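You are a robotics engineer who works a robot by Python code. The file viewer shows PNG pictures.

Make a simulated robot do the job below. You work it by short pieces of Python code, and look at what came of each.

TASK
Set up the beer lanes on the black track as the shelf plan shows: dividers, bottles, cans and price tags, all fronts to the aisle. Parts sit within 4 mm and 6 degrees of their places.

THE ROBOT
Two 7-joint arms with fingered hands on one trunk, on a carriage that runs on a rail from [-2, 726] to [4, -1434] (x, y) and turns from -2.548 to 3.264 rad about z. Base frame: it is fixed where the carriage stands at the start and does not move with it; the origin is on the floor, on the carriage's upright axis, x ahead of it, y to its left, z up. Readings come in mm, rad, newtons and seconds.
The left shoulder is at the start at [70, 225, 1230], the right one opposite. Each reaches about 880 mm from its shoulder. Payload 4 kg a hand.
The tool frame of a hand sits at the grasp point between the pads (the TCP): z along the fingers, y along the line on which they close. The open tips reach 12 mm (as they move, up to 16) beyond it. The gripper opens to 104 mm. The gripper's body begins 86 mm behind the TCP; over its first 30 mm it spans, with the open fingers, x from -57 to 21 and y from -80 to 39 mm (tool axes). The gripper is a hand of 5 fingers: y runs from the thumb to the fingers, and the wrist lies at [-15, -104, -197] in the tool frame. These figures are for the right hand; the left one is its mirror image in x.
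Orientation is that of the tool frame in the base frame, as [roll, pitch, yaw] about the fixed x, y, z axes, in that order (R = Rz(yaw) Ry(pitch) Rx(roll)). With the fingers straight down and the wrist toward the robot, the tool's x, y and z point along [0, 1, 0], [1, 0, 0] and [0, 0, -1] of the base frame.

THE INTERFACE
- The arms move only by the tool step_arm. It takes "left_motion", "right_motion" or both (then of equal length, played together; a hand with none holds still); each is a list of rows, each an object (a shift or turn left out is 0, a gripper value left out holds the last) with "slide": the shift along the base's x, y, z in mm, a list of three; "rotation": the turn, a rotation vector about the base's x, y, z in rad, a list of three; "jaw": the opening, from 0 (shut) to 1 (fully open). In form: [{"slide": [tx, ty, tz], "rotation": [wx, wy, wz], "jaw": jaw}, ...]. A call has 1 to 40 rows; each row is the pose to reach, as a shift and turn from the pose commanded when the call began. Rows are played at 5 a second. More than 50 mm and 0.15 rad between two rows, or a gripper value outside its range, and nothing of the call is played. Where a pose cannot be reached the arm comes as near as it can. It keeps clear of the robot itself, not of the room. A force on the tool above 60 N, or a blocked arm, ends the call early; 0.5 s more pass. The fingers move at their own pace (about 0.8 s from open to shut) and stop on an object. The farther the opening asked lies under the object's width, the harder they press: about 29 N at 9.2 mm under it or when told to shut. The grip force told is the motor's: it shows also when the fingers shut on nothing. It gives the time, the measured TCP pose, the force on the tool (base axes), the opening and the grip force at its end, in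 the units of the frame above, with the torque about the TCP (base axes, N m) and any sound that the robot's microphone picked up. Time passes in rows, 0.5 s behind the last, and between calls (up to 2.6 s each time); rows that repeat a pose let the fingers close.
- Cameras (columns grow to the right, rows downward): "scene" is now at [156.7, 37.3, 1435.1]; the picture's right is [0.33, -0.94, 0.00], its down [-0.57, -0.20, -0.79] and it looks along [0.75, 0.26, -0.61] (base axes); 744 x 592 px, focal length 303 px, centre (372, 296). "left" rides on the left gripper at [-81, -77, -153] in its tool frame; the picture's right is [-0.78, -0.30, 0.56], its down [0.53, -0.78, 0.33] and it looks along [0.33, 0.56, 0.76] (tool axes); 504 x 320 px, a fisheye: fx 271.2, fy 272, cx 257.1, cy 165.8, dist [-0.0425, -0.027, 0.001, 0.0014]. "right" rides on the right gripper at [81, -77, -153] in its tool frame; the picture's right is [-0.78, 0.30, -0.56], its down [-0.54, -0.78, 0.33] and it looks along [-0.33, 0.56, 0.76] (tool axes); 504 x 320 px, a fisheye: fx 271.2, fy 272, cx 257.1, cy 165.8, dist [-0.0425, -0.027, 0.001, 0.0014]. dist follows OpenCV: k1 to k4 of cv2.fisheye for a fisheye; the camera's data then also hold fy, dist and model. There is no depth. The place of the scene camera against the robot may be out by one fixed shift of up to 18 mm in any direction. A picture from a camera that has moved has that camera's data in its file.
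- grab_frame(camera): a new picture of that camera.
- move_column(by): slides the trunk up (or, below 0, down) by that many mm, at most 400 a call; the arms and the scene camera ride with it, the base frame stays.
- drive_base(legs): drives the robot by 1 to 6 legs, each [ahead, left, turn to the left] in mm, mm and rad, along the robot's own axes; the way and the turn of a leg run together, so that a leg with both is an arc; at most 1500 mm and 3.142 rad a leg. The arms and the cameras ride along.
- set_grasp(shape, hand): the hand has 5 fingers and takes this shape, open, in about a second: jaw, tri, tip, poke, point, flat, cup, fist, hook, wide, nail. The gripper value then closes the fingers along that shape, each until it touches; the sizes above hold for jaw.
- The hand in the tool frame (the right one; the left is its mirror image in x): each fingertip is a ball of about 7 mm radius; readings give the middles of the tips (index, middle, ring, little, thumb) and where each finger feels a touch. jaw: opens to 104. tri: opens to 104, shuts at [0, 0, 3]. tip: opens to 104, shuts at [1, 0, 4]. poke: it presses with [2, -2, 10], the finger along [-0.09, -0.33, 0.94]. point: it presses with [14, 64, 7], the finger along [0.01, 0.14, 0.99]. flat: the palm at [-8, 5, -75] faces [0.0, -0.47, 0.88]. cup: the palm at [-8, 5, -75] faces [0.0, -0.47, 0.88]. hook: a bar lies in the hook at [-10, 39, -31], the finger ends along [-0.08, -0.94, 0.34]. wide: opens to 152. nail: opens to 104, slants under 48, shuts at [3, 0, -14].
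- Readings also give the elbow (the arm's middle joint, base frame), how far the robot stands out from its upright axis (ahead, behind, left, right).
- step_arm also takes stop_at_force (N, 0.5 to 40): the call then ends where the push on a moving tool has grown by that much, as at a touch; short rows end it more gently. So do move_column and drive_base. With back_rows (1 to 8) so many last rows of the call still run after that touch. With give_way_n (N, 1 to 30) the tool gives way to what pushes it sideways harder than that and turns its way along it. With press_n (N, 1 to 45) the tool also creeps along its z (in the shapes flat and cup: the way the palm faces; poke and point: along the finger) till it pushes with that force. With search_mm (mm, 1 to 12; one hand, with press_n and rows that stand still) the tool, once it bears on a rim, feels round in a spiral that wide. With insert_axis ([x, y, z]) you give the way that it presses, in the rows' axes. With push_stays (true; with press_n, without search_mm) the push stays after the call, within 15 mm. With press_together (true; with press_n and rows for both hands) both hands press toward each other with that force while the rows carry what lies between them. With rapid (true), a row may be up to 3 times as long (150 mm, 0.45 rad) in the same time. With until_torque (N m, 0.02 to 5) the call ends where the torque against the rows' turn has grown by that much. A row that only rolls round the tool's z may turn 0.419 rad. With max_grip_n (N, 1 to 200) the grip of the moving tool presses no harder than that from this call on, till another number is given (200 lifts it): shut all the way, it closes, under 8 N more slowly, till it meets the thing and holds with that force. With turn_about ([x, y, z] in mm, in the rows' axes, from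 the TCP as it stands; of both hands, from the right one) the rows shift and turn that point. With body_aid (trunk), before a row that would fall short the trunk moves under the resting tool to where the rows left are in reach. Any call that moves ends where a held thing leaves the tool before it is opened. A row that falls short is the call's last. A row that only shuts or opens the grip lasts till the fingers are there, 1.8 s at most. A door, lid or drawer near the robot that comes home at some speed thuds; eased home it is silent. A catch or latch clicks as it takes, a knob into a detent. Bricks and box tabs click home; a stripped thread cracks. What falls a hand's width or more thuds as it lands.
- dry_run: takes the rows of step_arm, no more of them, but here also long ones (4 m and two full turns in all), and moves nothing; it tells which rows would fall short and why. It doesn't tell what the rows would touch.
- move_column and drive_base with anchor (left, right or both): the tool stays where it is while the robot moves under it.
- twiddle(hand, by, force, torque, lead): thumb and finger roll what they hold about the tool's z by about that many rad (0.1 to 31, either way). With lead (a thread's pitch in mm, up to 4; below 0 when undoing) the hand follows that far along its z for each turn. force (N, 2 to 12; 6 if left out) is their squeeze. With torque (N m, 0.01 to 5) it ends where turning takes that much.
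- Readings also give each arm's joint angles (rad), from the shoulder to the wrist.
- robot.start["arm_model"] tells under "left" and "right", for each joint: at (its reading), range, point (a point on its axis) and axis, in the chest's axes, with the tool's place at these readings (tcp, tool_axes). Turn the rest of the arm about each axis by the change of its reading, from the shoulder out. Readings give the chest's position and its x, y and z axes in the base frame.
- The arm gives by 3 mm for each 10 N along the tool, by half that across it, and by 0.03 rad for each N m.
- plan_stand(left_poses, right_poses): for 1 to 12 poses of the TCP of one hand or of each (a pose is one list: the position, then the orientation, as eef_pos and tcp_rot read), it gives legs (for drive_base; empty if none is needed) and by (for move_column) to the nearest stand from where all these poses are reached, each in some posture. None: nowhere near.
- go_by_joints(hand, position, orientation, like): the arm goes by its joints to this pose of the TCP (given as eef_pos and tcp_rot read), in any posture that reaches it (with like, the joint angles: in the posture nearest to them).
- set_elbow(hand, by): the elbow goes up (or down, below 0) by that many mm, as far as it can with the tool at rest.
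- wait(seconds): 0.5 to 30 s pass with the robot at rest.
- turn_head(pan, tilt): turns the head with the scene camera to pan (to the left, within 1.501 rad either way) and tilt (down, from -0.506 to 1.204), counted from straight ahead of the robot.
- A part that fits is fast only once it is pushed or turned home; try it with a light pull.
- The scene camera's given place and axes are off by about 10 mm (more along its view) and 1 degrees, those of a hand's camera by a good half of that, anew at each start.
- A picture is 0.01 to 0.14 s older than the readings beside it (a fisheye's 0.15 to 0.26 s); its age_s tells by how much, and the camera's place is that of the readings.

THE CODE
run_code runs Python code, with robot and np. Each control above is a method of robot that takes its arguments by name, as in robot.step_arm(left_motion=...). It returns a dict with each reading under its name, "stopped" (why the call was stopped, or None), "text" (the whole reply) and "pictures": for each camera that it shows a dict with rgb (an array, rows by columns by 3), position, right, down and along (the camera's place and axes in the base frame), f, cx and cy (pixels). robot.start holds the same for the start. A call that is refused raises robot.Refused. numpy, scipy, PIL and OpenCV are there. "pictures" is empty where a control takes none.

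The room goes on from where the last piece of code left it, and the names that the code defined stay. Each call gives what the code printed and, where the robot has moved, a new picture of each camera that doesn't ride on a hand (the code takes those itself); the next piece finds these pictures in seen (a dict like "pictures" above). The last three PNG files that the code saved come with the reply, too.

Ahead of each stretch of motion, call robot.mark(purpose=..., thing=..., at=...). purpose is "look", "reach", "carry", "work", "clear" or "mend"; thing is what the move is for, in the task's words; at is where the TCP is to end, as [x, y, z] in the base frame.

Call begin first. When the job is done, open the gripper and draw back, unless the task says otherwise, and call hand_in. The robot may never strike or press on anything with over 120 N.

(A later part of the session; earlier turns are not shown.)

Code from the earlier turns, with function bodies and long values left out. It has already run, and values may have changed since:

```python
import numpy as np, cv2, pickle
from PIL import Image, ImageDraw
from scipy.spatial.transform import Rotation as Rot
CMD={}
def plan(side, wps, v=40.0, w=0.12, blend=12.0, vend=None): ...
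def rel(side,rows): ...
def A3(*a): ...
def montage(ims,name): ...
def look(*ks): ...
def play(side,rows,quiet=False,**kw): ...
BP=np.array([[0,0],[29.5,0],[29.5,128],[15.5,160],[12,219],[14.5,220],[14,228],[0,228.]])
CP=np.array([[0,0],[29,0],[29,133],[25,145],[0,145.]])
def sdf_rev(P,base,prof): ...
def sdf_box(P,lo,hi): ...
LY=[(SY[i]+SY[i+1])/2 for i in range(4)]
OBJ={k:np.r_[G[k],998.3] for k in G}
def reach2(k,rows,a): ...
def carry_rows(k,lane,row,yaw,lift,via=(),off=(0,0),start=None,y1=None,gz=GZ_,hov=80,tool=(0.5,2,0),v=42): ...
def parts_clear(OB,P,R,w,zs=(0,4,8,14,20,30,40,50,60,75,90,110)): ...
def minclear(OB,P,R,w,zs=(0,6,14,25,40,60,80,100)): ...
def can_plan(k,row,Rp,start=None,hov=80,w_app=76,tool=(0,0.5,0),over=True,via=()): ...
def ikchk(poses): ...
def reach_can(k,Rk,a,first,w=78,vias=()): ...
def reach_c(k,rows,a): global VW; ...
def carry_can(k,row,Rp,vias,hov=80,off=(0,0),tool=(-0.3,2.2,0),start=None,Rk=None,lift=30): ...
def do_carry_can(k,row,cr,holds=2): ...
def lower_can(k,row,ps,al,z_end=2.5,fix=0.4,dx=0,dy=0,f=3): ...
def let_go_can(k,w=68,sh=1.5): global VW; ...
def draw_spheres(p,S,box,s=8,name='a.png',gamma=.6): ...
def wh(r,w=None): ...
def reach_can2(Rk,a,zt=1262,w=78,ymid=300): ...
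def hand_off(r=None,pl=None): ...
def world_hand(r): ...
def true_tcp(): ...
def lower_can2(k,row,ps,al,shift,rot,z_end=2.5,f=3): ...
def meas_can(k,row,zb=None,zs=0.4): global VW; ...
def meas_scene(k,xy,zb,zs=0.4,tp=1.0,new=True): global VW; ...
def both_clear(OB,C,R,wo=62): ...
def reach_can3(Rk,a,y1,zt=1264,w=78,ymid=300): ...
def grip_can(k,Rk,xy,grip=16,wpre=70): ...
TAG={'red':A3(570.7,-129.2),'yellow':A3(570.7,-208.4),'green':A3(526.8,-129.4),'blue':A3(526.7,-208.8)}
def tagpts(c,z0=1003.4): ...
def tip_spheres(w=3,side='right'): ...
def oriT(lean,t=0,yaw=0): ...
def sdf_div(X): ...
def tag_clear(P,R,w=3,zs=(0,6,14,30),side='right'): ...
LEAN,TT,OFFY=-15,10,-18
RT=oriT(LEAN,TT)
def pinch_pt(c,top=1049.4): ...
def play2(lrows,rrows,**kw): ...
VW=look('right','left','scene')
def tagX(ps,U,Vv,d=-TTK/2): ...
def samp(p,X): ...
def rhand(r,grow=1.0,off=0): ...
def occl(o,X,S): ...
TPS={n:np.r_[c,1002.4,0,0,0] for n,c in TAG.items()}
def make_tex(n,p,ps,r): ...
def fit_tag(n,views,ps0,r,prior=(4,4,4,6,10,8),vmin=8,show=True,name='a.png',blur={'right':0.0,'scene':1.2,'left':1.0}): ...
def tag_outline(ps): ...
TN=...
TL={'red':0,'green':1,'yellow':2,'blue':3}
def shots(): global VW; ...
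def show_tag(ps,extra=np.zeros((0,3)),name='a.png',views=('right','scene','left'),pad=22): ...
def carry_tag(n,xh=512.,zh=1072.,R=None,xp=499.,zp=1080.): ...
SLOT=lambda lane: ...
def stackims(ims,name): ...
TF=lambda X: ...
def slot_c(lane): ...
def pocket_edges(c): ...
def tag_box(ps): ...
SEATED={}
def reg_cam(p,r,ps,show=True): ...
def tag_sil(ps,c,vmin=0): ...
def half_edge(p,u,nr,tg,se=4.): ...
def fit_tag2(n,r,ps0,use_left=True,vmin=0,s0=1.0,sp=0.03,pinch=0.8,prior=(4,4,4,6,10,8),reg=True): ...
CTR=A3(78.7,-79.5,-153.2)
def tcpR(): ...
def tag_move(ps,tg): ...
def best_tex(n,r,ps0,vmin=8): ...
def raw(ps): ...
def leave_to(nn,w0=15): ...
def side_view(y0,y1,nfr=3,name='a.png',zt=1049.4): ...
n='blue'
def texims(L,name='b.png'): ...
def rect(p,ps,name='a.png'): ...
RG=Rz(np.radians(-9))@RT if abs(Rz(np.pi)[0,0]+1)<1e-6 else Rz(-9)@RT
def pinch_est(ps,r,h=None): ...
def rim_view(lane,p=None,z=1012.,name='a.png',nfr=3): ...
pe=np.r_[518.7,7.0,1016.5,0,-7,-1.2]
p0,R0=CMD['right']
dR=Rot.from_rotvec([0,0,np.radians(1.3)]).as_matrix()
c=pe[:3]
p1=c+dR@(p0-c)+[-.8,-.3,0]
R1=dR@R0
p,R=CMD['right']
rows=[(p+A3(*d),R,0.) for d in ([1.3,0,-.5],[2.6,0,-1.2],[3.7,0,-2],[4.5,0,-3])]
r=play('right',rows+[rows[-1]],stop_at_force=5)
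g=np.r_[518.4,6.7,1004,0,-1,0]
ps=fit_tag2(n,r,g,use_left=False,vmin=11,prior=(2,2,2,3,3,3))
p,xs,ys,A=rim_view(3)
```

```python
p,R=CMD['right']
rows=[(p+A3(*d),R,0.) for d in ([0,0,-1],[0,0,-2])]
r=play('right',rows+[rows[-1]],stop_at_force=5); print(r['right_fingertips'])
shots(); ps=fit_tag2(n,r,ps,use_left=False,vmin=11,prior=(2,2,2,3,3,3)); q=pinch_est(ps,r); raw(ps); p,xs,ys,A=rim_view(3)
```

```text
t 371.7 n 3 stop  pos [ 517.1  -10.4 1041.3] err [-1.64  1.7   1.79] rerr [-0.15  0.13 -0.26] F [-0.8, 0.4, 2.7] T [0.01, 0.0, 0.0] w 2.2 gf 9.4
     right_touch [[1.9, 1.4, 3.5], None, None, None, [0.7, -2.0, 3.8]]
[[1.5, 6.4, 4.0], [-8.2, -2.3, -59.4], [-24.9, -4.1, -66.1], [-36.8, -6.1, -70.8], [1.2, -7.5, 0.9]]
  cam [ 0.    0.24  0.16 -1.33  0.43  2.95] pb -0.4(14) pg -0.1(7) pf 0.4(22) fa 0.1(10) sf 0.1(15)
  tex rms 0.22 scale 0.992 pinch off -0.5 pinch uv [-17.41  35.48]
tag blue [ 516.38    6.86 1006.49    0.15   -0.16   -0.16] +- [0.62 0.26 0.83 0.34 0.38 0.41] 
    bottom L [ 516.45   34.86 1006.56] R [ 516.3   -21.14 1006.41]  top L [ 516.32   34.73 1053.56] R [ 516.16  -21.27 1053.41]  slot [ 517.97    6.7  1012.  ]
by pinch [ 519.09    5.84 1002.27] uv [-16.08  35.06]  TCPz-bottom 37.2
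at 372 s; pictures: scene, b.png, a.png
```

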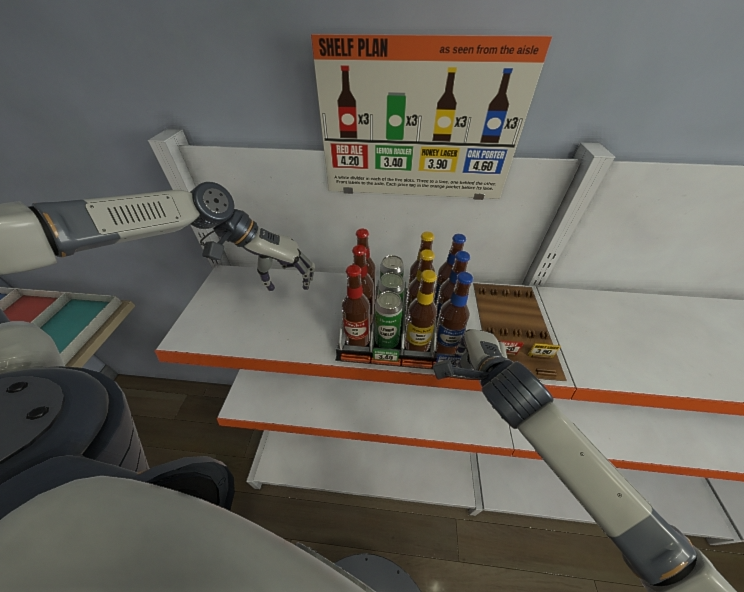

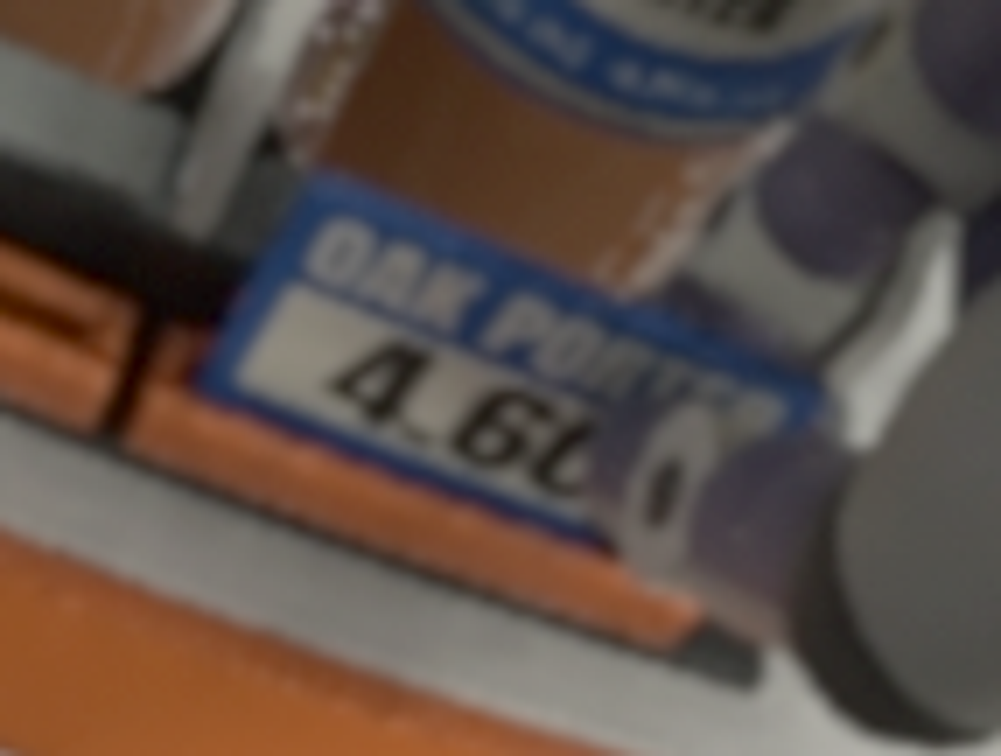

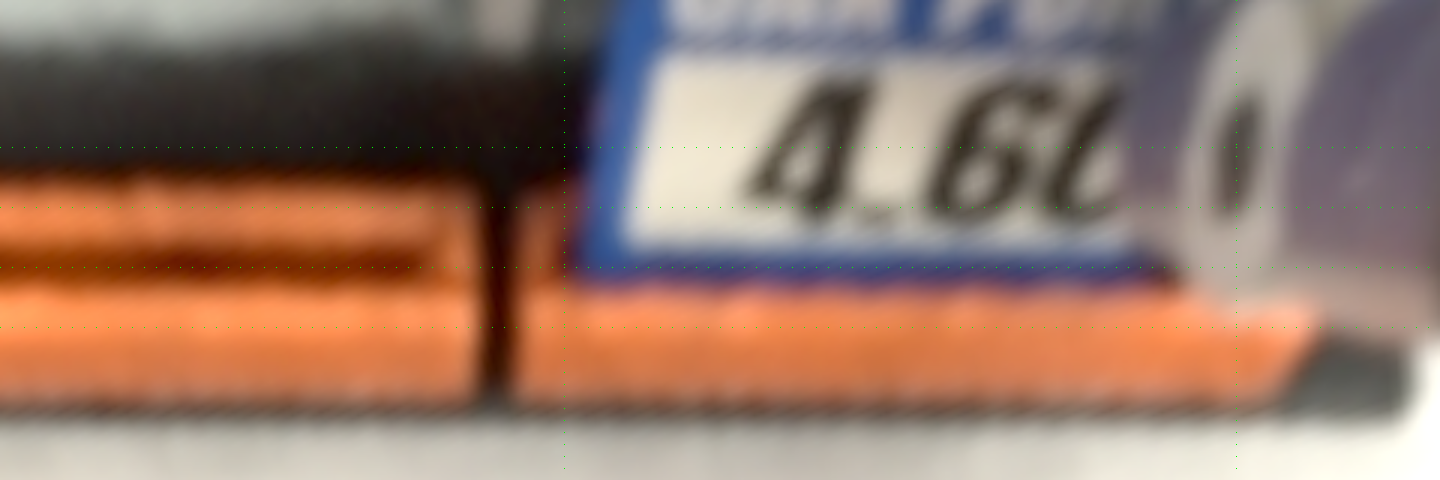

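```python
def release_tag(dx=-.5,w=12):
    p,R=CMD['right']; robot.mark(purpose='clear',thing=TN[n],at=list(p+[dx-.5,0,27]))
    rows=[(p,R,w/104)]+[(p+A3(*d),R,w/104) for d in ([dx/2,0,3],[dx,0,9],[dx,0,17],[dx-.5,0,27])]
    return play('right',rows)
r=release_tag(); print(r['right_fingertips'])
shots(); psb=fit_tag2(n,r,np.r_[518.4,6.7,1003.7,0,0,0],use_left=False,vmin=11,pinch=0,prior=(1,2,1,3,5,3)); raw(psb); p,xs,ys,A=rim_view(3)
```

```text
t 373.8 n 5 stop  pos [ 516.7  -13.3 1066.4] err [-1.04 -1.2  -0.11] rerr [-0.15  0.13 -0.26] F [-0.2, -0.5, 0.6] T [0.0, -0.01, -0.02] w 11.5 gf 0.0
[[0.6, 12.8, 3.8], [-9.1, -3.2, -48.2], [-24.1, -7.3, -55.6], [-36.1, -8.4, -61.6], [0.5, -14.5, 3.2]]
  cam [ 0.04  0.25  0.13 -1.7   0.44  1.01] pb -0.5(14) pg 0.0(7) pf 0.4(23) fa 0.1(10) sf 0.1(18)
  tex rms 0.14 scale 1.011 pinch off -2.6 pinch uv [-18.17  60.07]
tag blue [ 518.31    6.43 1003.83   -0.21    0.01    0.09] +- [0.5  0.21 0.77 0.29 0.3  0.27] 
    bottom L [ 518.26   34.43 1003.73] R [ 518.35  -21.57 1003.93]  top L [ 518.27   34.6  1050.73] R [ 518.36  -21.4  1050.93]  slot [ 517.97    6.7  1012.  ]
at 374 s; pictures: scene, b.png, a.png
```

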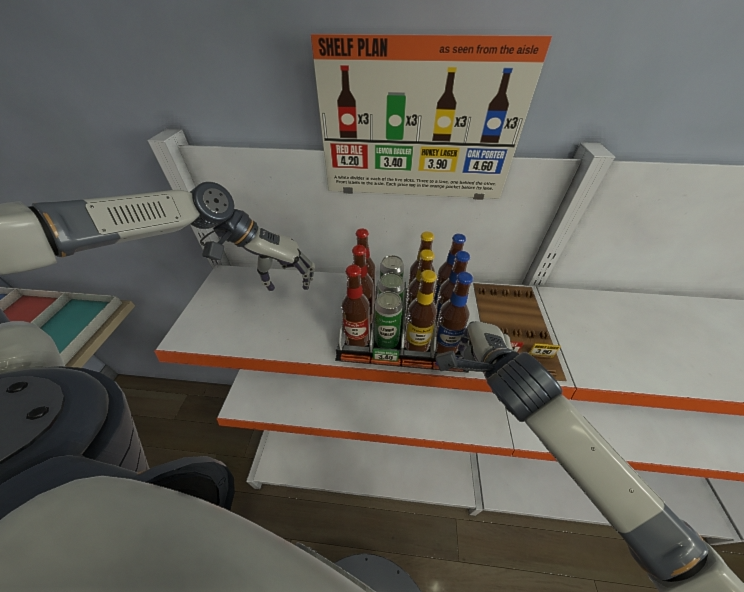

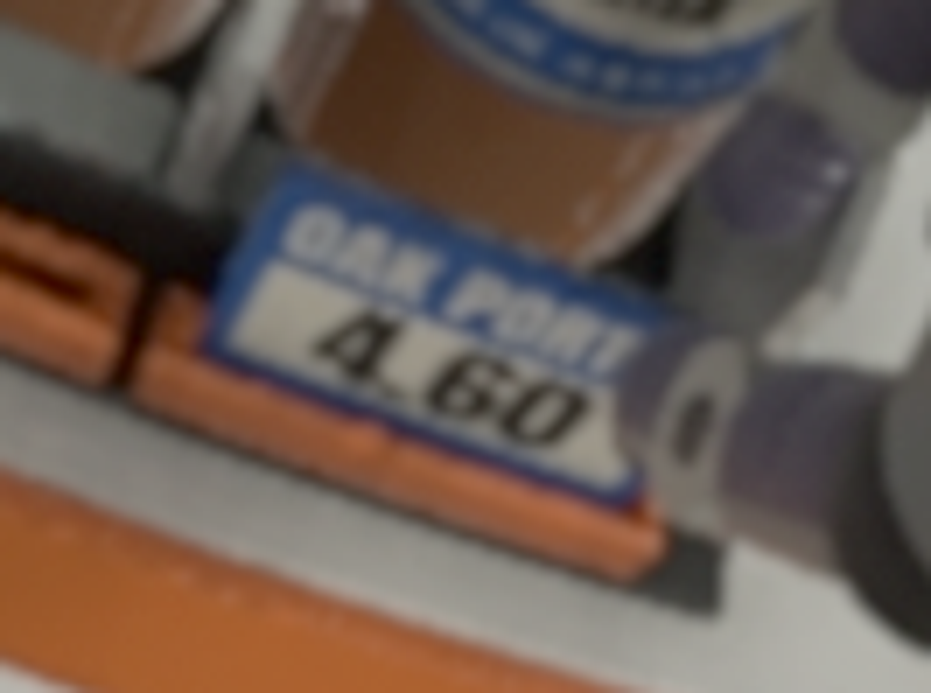

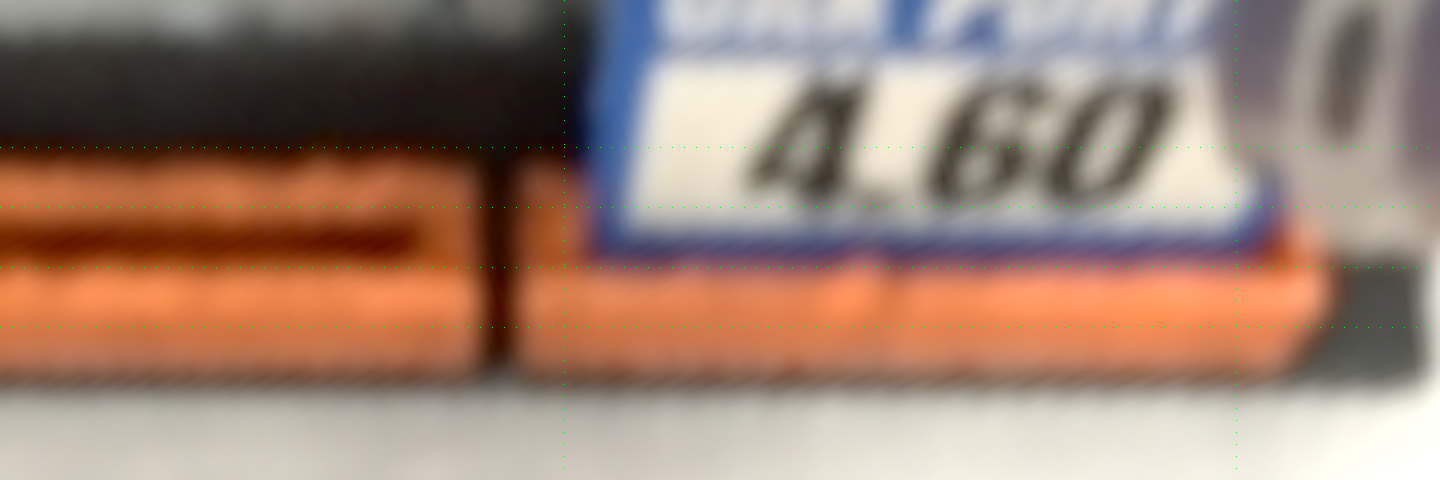

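```python
SEATED['blue']=psb.copy(); p,R=CMD['right']; n='red'; a=pinch_pt(TAG[n])
W=[(p+[-4,-14,11],None,None,14),(A3(521,-80,1085),None,26/104,30),(a+[-10,14,35],RT,None,24),(a+[0,0,30],None,None,10)]
rows=plan('right',W,blend=8); print([(np.round(q[0]).tolist(),min(v[0] for v in tag_clear(q[0],q[1],q[2]*104,zs=(0,)).values())) for q in rows])
robot.mark(purpose='reach',thing=TN[n],at=list(a))
r=play('right',rows+[rows[-1]])
shots(); montage([rect(VW['right'],TPS['red']),rect(VW['right'],TPS['yellow'])],'a.png'); show_tag(TPS[n],views=('right','scene'),name='b.png')
```

```text
[([516.0, -19.0, 1072.0], 10.8), ([515.0, -35.0, 1078.0], 15.3), ([518.0, -61.0, 1082.0], 24.2), ([525.0, -85.0, 1084.0], 44.0), ([538.0, -102.0, 1082.0], 61.4), ([551.0, -120.0, 1080.0], 76.8), ([562.0, -134.0, 1077.0], 92.5), ([567.0, -142.0, 1075.0], 100.1), ([571.0, -147.0, 1073.0], 105.3)]
t 376.0 n 10 stop  pos [ 569.9 -148.4 1072.2] err [-0.8 -1.2 -0.7] rerr [-0.04  0.11  0.23] F [-0.4, 0.1, 0.4] T [0.0, -0.03, -0.01] w 24.6 gf 0.0
at 376 s; pictures: scene, a.png, b.png
```

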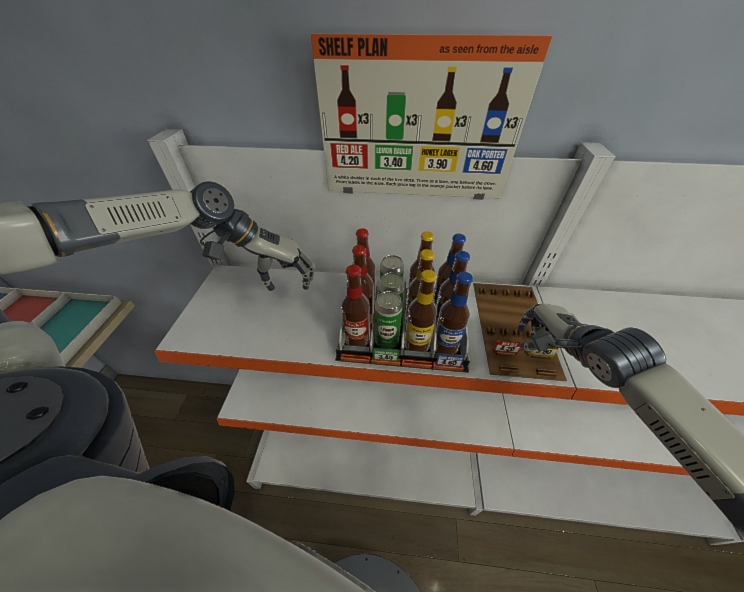

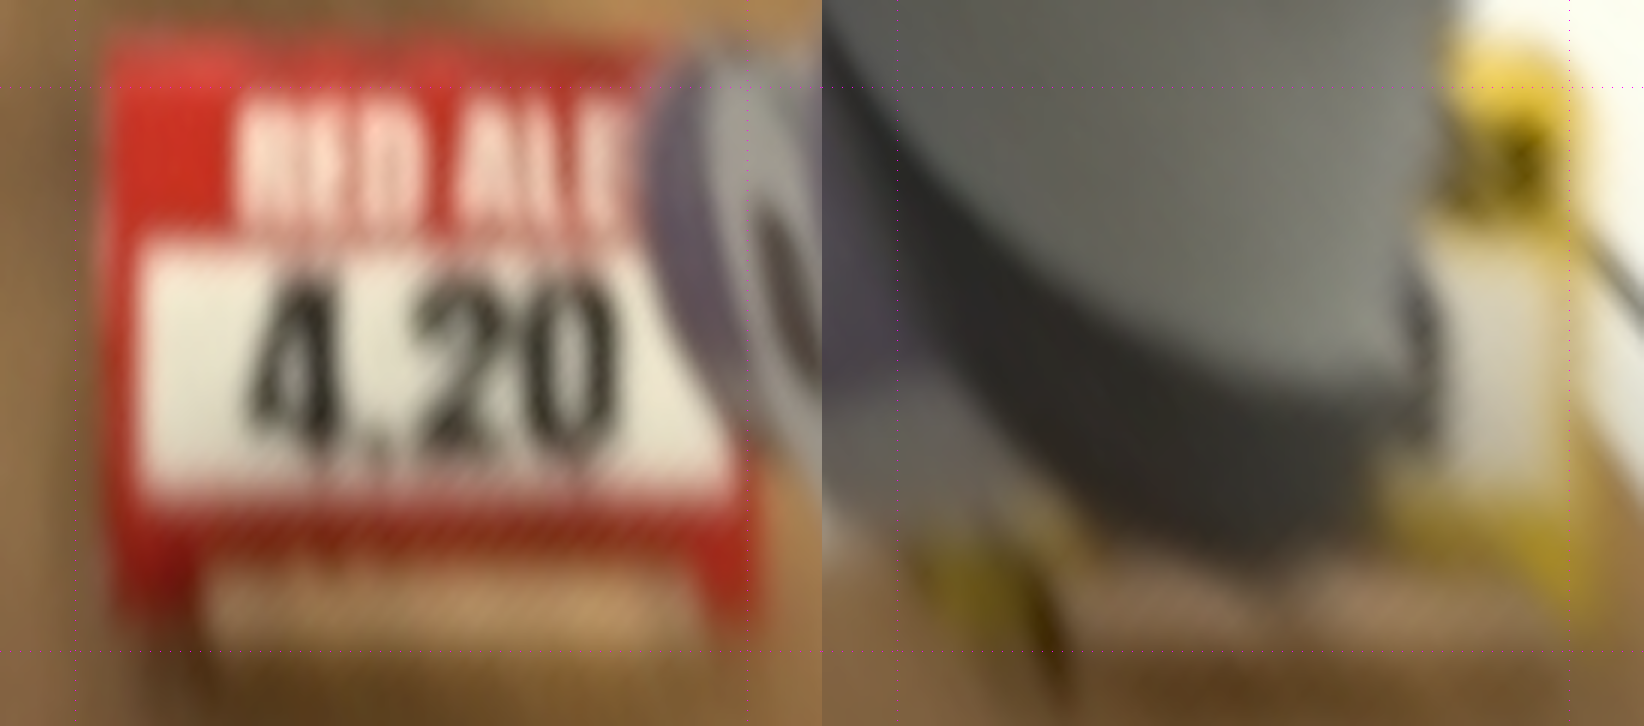

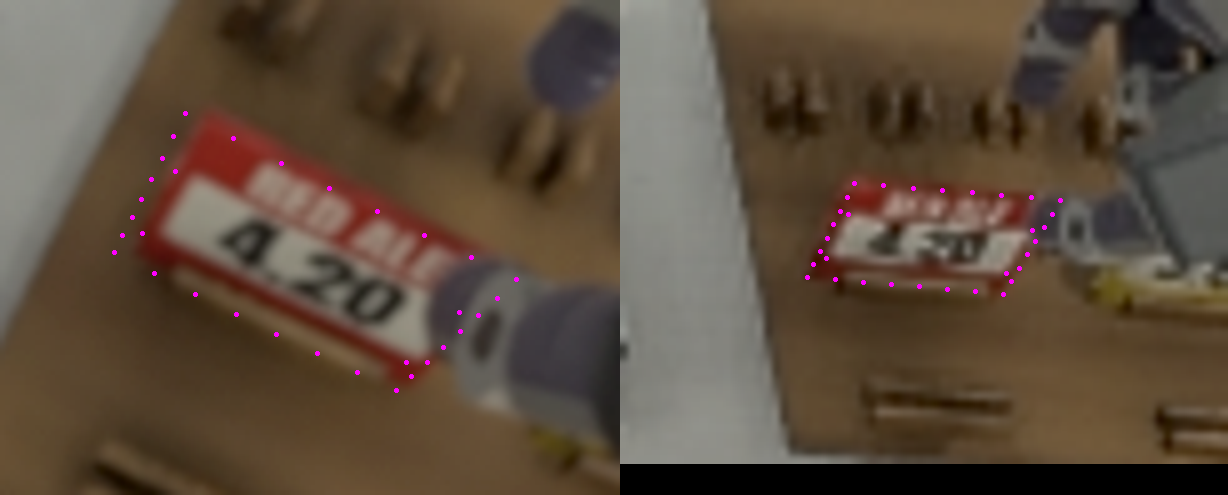

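```python
print(make_tex('red',VW['right'],TPS['red']+[0,-1.9,1.5,0,0,0],r))
a=pinch_pt(TAG[n]); robot.mark(purpose='reach',thing=TN[n],at=list(a))
rows=plan('right',[(a+[0,0,12],RT,None,12),(a,None,18/104,8)],blend=4)+[(a,RT,0.)]
r=play('right',rows,max_grip_n=9); print(r['right_fingertips'])
shots(); ps=best_tex(n,r,TPS[n].copy()); ps=fit_tag2(n,r,ps,use_left=False,reg=False,prior=(2,2,2,3,3,3)); show_tag(ps,views=('right','scene'))
def carry2(n,R=RG,xh=512.,zh=1068.,xp=499.,zp=1098.):
    p,R0=CMD['right']; yl=LY[TL[n]]+OFFY
    W=[(p+[-1.2,0,12],None,None,6),(A3(p[0]-10,p[1]+2,p[2]+36),None,None,16),(A3(xp+6,min(p[1]+90,-85),zp),None,None,34),(A3(xp,-20,zp+2),R,None,42),(A3(xp+3,yl-14,zp),None,None,42),(A3(xh-2,yl-1,zh+9),None,None,18),(A3(xh,yl,zh),None,None,7)]
    return plan('right',W,blend=10)
def path_check(rows):
    U_,V_=np.meshgrid(np.linspace(-28,28,9),np.linspace(0,47,6)); out=[]
    Ps=[CMD['right'][:2]]+[q[:2] for q in rows]
    for (p0,R0),(p1,R1) in zip(Ps[:-1],Ps[1:]):
        dm=1e9
        for t in (.25,.5,.75,1):
            P=p0+(p1-p0)*t
            for tilt in (-5,-14):
                X=tagX(np.r_[0,0,0,0,tilt,0],U_.ravel()+18,V_.ravel()-38,0)+[-1,0,-3]; X=X@(R1@RG.T).T+P
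                for k,q in SEATED.items(): dm=min(dm,sdf_box(X,(q[0]-1.5,q[1]-28,1000),(q[0]+1.5,q[1]+28,1051)).min())
                dm=min(dm,sdf_div(X).min(),min(sdf_rev(X,b,CP if k[0]=='c' else BP).min() for k,b in OBJ.items() if b[0]<600))
        out.append((np.round(p1).tolist(),round(float(dm),1),min(v[0] for v in tag_clear(p1,R1,3,zs=(0,)).values())))
    for o in out: print(o)
rows=carry2(n); path_check(rows); print(robot.dry_run(right_motion=rel('right',rows))['text'][:100])
```

```text
0.8350792371743218
t 378.9 n 5 stop  pos [ 569.9 -147.7 1043.7] err [-0.8 -0.5  0.8] rerr [-0.04  0.11  0.11] F [0.1, -0.5, -0.1] T [0.01, 0.0, -0.04] w 1.5 gf 9.1
     right_touch [[1.9, 1.2, 3.1], None, None, None, [0.4, -1.7, 3.6]]
[[1.3, 5.7, 4.4], [-7.5, -4.0, -52.2], [-25.2, -6.8, -60.1], [-35.1, -8.1, -66.2], [0.6, -7.6, 2.5]]
ncc 0.86 [ 570.29 -128.9  1004.49   -0.33    0.59    1.08]
  tex rms 0.21 scale 0.996 pinch off -0.4 pinch uv [-17.69  34.23]
tag red [ 569.88 -128.87 1005.02   -0.42    0.55    0.93] +- [0.65 0.22 0.81 0.36 0.38 0.38] 
    bottom L [ 569.43 -100.88 1004.81] R [ 570.34 -156.87 1005.23]  top L [ 569.87 -100.52 1051.81] R [ 570.78 -156.52 1052.22]  slot [ 517.43  216.38 1012.  ]
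([570.0, -147.0, 1047.0], 70.4, 102.4)
([569.0, -147.0, 1053.0], 70.4, 103.5)
([566.0, -146.0, 1065.0], 69.6, 104.5)
([557.0, -141.0, 1078.0], 64.1, 99.0)
([537.0, -120.0, 1087.0], 42.9, 79.0)
([515.0, -95.0, 1095.0], 18.0, 56.2)
([503.0, -62.0, 1099.0], 9.9, 40.8)
([500.0, -20.0, 1100.0], 10.5, 28.8)
([500.0, 22.0, 1100.0], 12.5, 21.7)
([500.0, 64.0, 1099.0], 12.2, 20.8)
([501.0, 105.0, 1099.0], 11.1, 21.4)
([501.0, 147.0, 1098.0], 10.3, 19.9)
([503.0, 182.0, 1095.0], 6.8, 23.4)
([508.0, 194.0, 1082.0], 4.4, 18.2)
([511.0, 198.0, 1073.0], 10.3, 13.8)
([512.0, 199.0, 1068.0], 9.3, 12.5)
every row is in reach
right fingertips at the last pose, as now bent (base frame): [[518.0, 198.0, 1
at 379 s; pictures: scene, a.png
```

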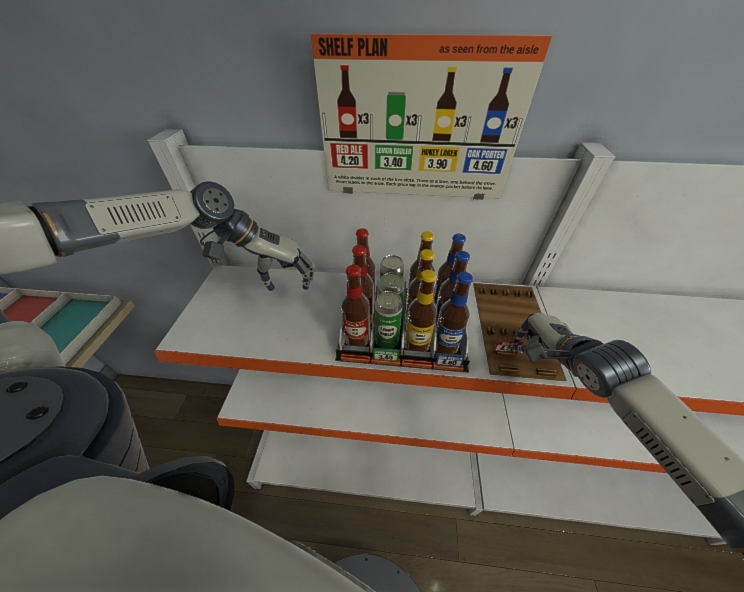

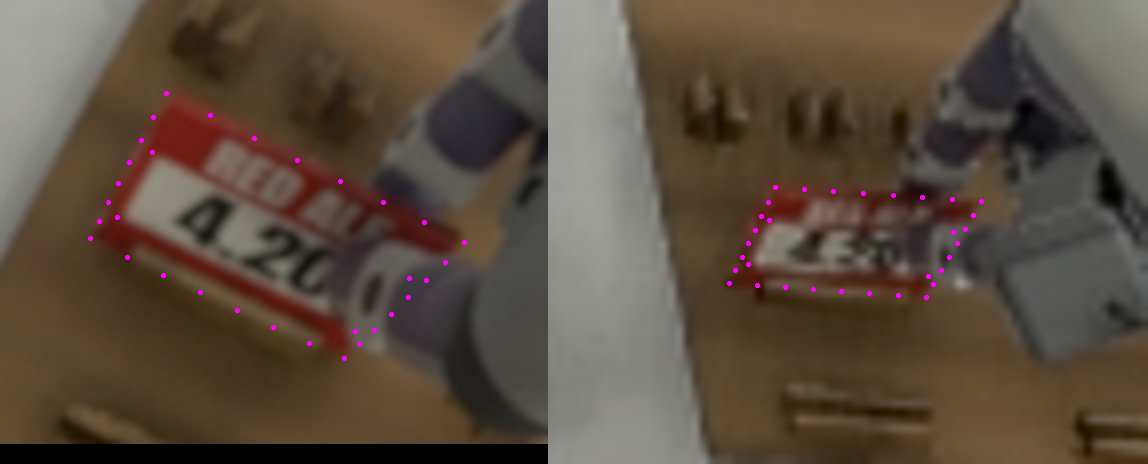

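```python
def carry2(n,R=RG,xh=512.,zh=1066.,xp=498.,zp=1100.):
    p,R0=CMD['right']; yl=LY[TL[n]]+OFFY
    W=[(p+[-1.2,0,12],None,None,6),(A3(p[0]-10,p[1]+2,p[2]+36),None,None,16),(A3(xp+6,min(p[1]+90,-88),zp),None,None,34),(A3(xp,-20,zp+2),R,None,42),(A3(xp+2,yl-7,zp),None,None,36),(A3(xh-3,yl,zh+11),None,None,14),(A3(xh,yl,zh),None,None,7)]
    return plan('right',W,blend=8)
rows=carry2(n); path_check(rows)
sc=slot_c(TL[n]); robot.mark(purpose='carry',thing=TN[n],at=[513,sc[1]+OFFY,1056])
r=play('right',rows+[rows[-1]]); print(r['right_fingertips'])
shots(); T=tcpR(); g=np.r_[T+[6,17,-39.5],0,-8,0]
ps=best_tex(n,r,g); ps=fit_tag2(n,r,ps,use_left=True,prior=(2,2,2,3,3,3)); q=pinch_est(ps,r); show_tag(ps,extra=SLOT(0)); raw(ps)
```

```text
([570.0, -147.0, 1047.0], 70.4, 102.5)
([570.0, -147.0, 1053.0], 70.4, 103.5)
([566.0, -146.0, 1065.0], 69.6, 104.5)
([558.0, -142.0, 1078.0], 65.2, 100.1)
([537.0, -122.0, 1088.0], 44.8, 80.9)
([515.0, -99.0, 1096.0], 21.7, 59.9)
([502.0, -67.0, 1101.0], 13.6, 42.7)
([499.0, -27.0, 1102.0], 12.8, 33.0)
([498.0, 10.0, 1102.0], 14.7, 22.6)
([499.0, 45.0, 1101.0], 14.5, 26.7)
([499.0, 80.0, 1101.0], 14.0, 20.5)
([499.0, 115.0, 1101.0], 13.6, 25.8)
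([500.0, 150.0, 1100.0], 13.1, 21.9)
([500.0, 183.0, 1099.0], 12.0, 26.5)
([504.0, 195.0, 1090.0], 8.7, 21.6)
([508.0, 198.0, 1078.0], 11.5, 16.1)
([511.0, 199.0, 1071.0], 10.6, 13.7)
([512.0, 199.0, 1066.0], 9.3, 11.4)
t 383.0 n 19 stop  pos [ 510.5  198.8 1066.8] err [-1.5   0.13  0.8 ] rerr [-0.01  0.18 -0.1 ] F [0.0, -0.6, 0.7] T [-0.02, 0.01, 0.01] w 1.4 gf 8.6
     right_touch [[0.2, 0.8, 2.9], None, None, None, [0.1, -1.4, 2.8]]
[[1.3, 5.7, 4.4], [-6.9, -2.2, -56.9], [-25.0, -5.3, -64.9], [-37.1, -5.7, -69.8], [0.6, -7.6, 2.5]]
ncc 0.74 [ 515.55  215.27 1028.06   -1.59   -4.73   -2.83]
  cam [-0.04  0.04  0.19  0.16 -0.   -0.55] pf 0.1(10) sf 0.1(17)
  cam [ 0.07  0.05 -0.05  0.07  0.85  0.34] pb -0.8(7) pg 0.2(1) pf -0.1(3) fb -0.0(5) fa -0.8(4) sf -0.3(15)
  tex rms 0.23 scale 1.004 pinch off -2.1 pinch uv [-17.22  36.1 ]
  left L -0.3/0.3(10) R -1.1/1.1(3) T 0.2/0.3(8) B -1.5/1.8(9)
tag red [ 515.96  215.55 1027.29   -1.49   -4.83   -2.42] +- [0.24 0.17 0.24 0.35 0.29 0.27] 
    bottom L [ 517.2   243.51 1026.57] R [ 514.72  187.59 1028.02]  top L [ 513.3   244.9  1073.39] R [ 510.81  188.97 1074.84]  slot [ 517.43  216.38 1012.  ]
by pinch [ 515.78  215.63 1027.57] uv [-16.48  34.77]  TCPz-bottom 38.4
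at 383 s; pictures: scene, a.png, b.png
```

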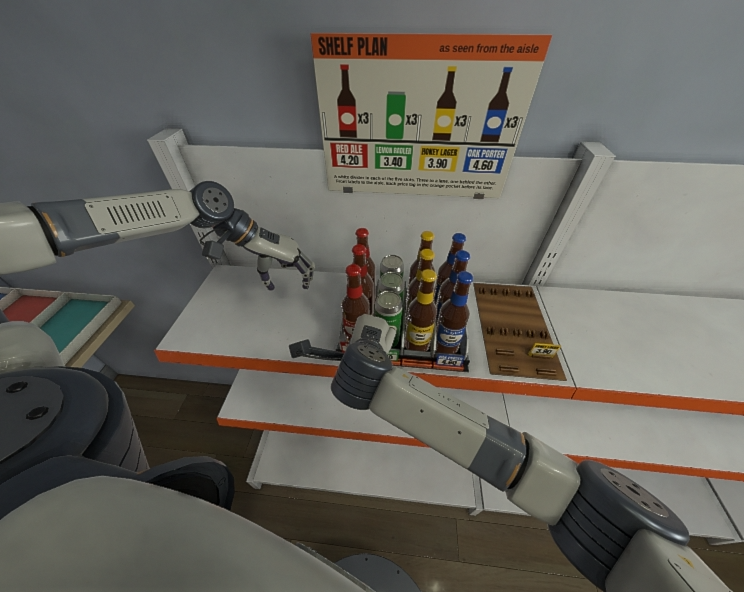

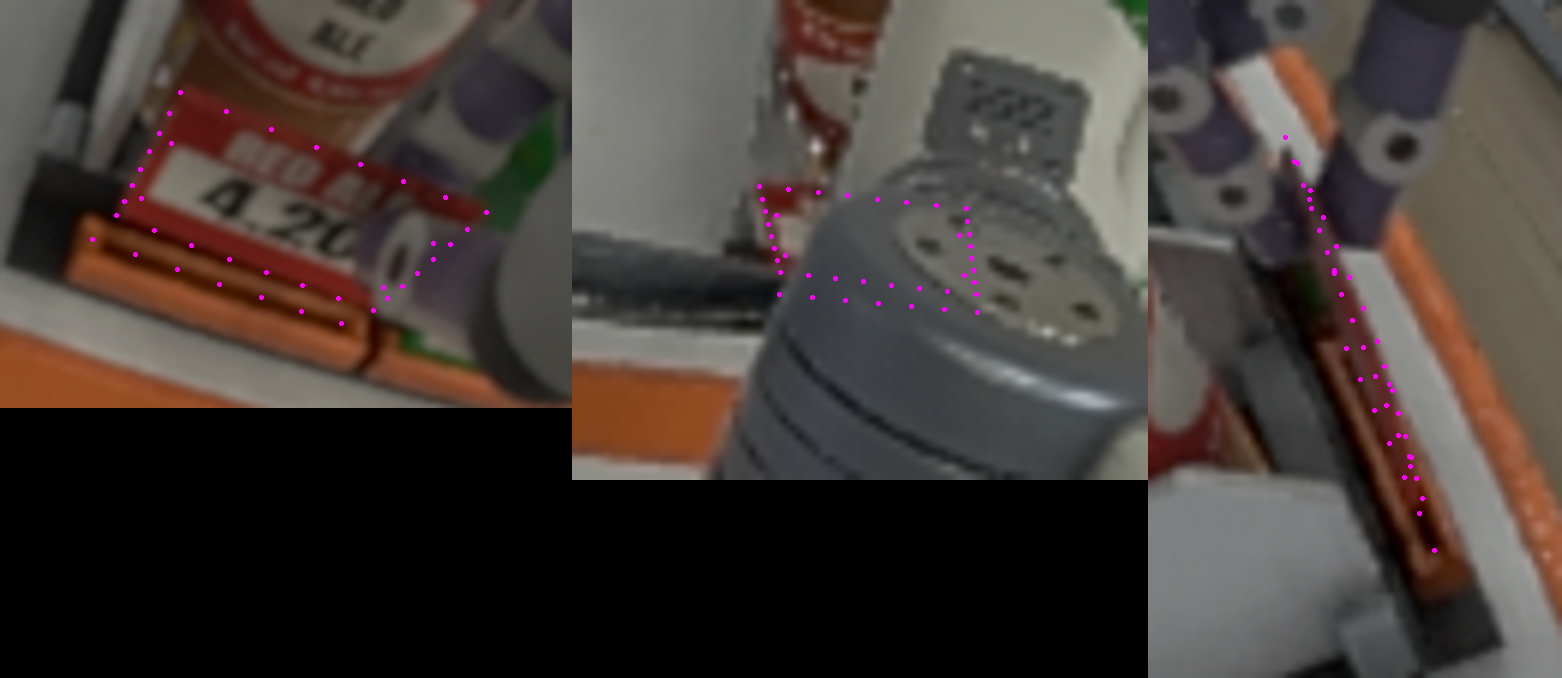

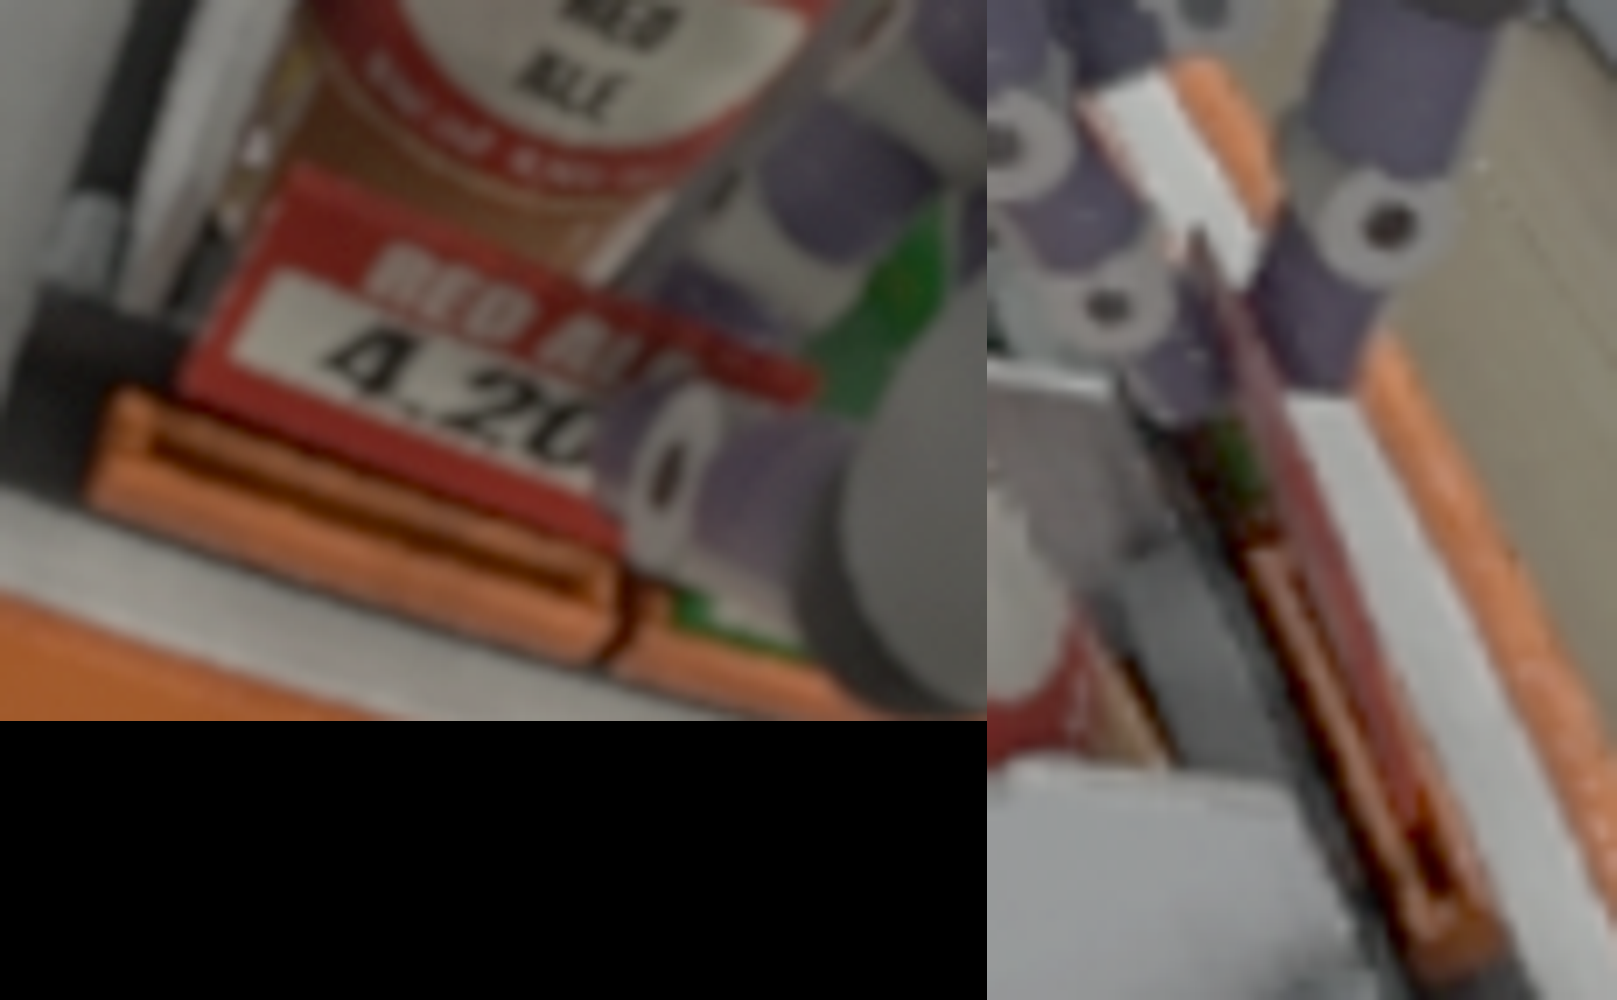

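```python
sc=slot_c(0); pe=ps.copy(); pe[0]+=0.2
p1,R1,T1=tag_move(pe,np.r_[sc[0]+.1,sc[1],1015,0,pe[4],0.2]); print(p1,tag_clear(p1,R1,3,zs=(0,)),tag_clear(p1+[4,0,-13],R1,12,zs=(0,)))
S,N=tip_spheres(12,'right'); X=p1+[4,0,-13]+S[:,:3]@R1.T; q=SEATED['green']; print('to green',(sdf_box(X,(q[0]-1.5,q[1]-28,1000),(q[0]+1.5,q[1]+28,1051))-S[:,3]).min())
robot.mark(purpose='work',thing=TN[n],at=list(p1+[3.5,0,-13]))
rows=plan('right',[(p1,R1,None,4.5)])+[(p1+A3(*d),R1,0.) for d in ([0,0,-2.5],[0,0,-5],[.3,0,-7],[1,0,-8.5])]
r=play('right',rows+[rows[-1]],stop_at_force=4); print(r['right_fingertips'])
shots(); g=np.r_[517.9,216.4,1006.5,0,-4,0]; ps=fit_tag2(n,r,g,use_left=True,vmin=10,prior=(2,2,2,3,3,3)); q=pinch_est(ps,r); raw(ps); p,xs,ys,A=rim_view(0)
```

```text
[ 514.23  198.21 1053.23] {'idx': (6.0, 'div', -2), 'thumb': (14.6, 'div', 3), 'ring': (16.1, 'c2', -33)} {'idx': (2.9, 'div', -20), 'mid': (9.2, 'div', -32), 'ring': (10.1, 'div', -33)}
to green 9.105271921231411
t 385.6 n 9 stop stopped in row 9 (right hand): the force on the tool changed by as much as was asked; the  pos [ 513.9  194.7 1045.6] err [-1.33 -3.51  0.87] rerr [ 0.32 -0.06 -0.  ] F [-0.1, -0.6, 0.3] T [0.0, 0.03, 0.0] w 1.6 gf 8.8
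     right_touch [[0.9, 2.2, 3.3], None, None, None, [1.1, -1.8, 3.0]]
[[1.3, 5.7, 4.4], [-6.9, -2.2, -56.9], [-25.0, -5.3, -64.9], [-37.1, -5.7, -69.8], [0.6, -7.6, 2.5]]
  cam [-0.05  0.15  0.14 -0.72 -0.   -1.15] pf 0.2(7) sf 0.1(14)
  cam [ 0.11  0.03 -0.17 -0.15  0.76 -0.11] pb -0.8(2) pg 0.2(1) pf -0.3(5) fb -0.8(3) fa -0.5(4) sf -0.1(14)
  tex rms 0.24 scale 0.997 pinch off -0.5 pinch uv [-17.37  34.04]
  left L -0.4/0.4(10) R -0.7/0.7(2) T 0.2/0.3(9)
tag red [ 516.52  217.73 1010.57    7.23   -2.97   -0.4 ] +- [0.27 0.17 0.25 0.34 0.31 0.27] 
    bottom L [ 516.53  245.51 1014.09] R [ 516.51  189.96 1007.05]  top L [ 514.08  239.61 1060.65] R [ 514.06  184.05 1053.61]  slot [ 517.43  216.38 1012.  ]
by pinch [ 516.53  217.73 1010.55] uv [-13.73  34.12]  TCPz-bottom 35.4
at 386 s; pictures: scene, b.png, a.png
```

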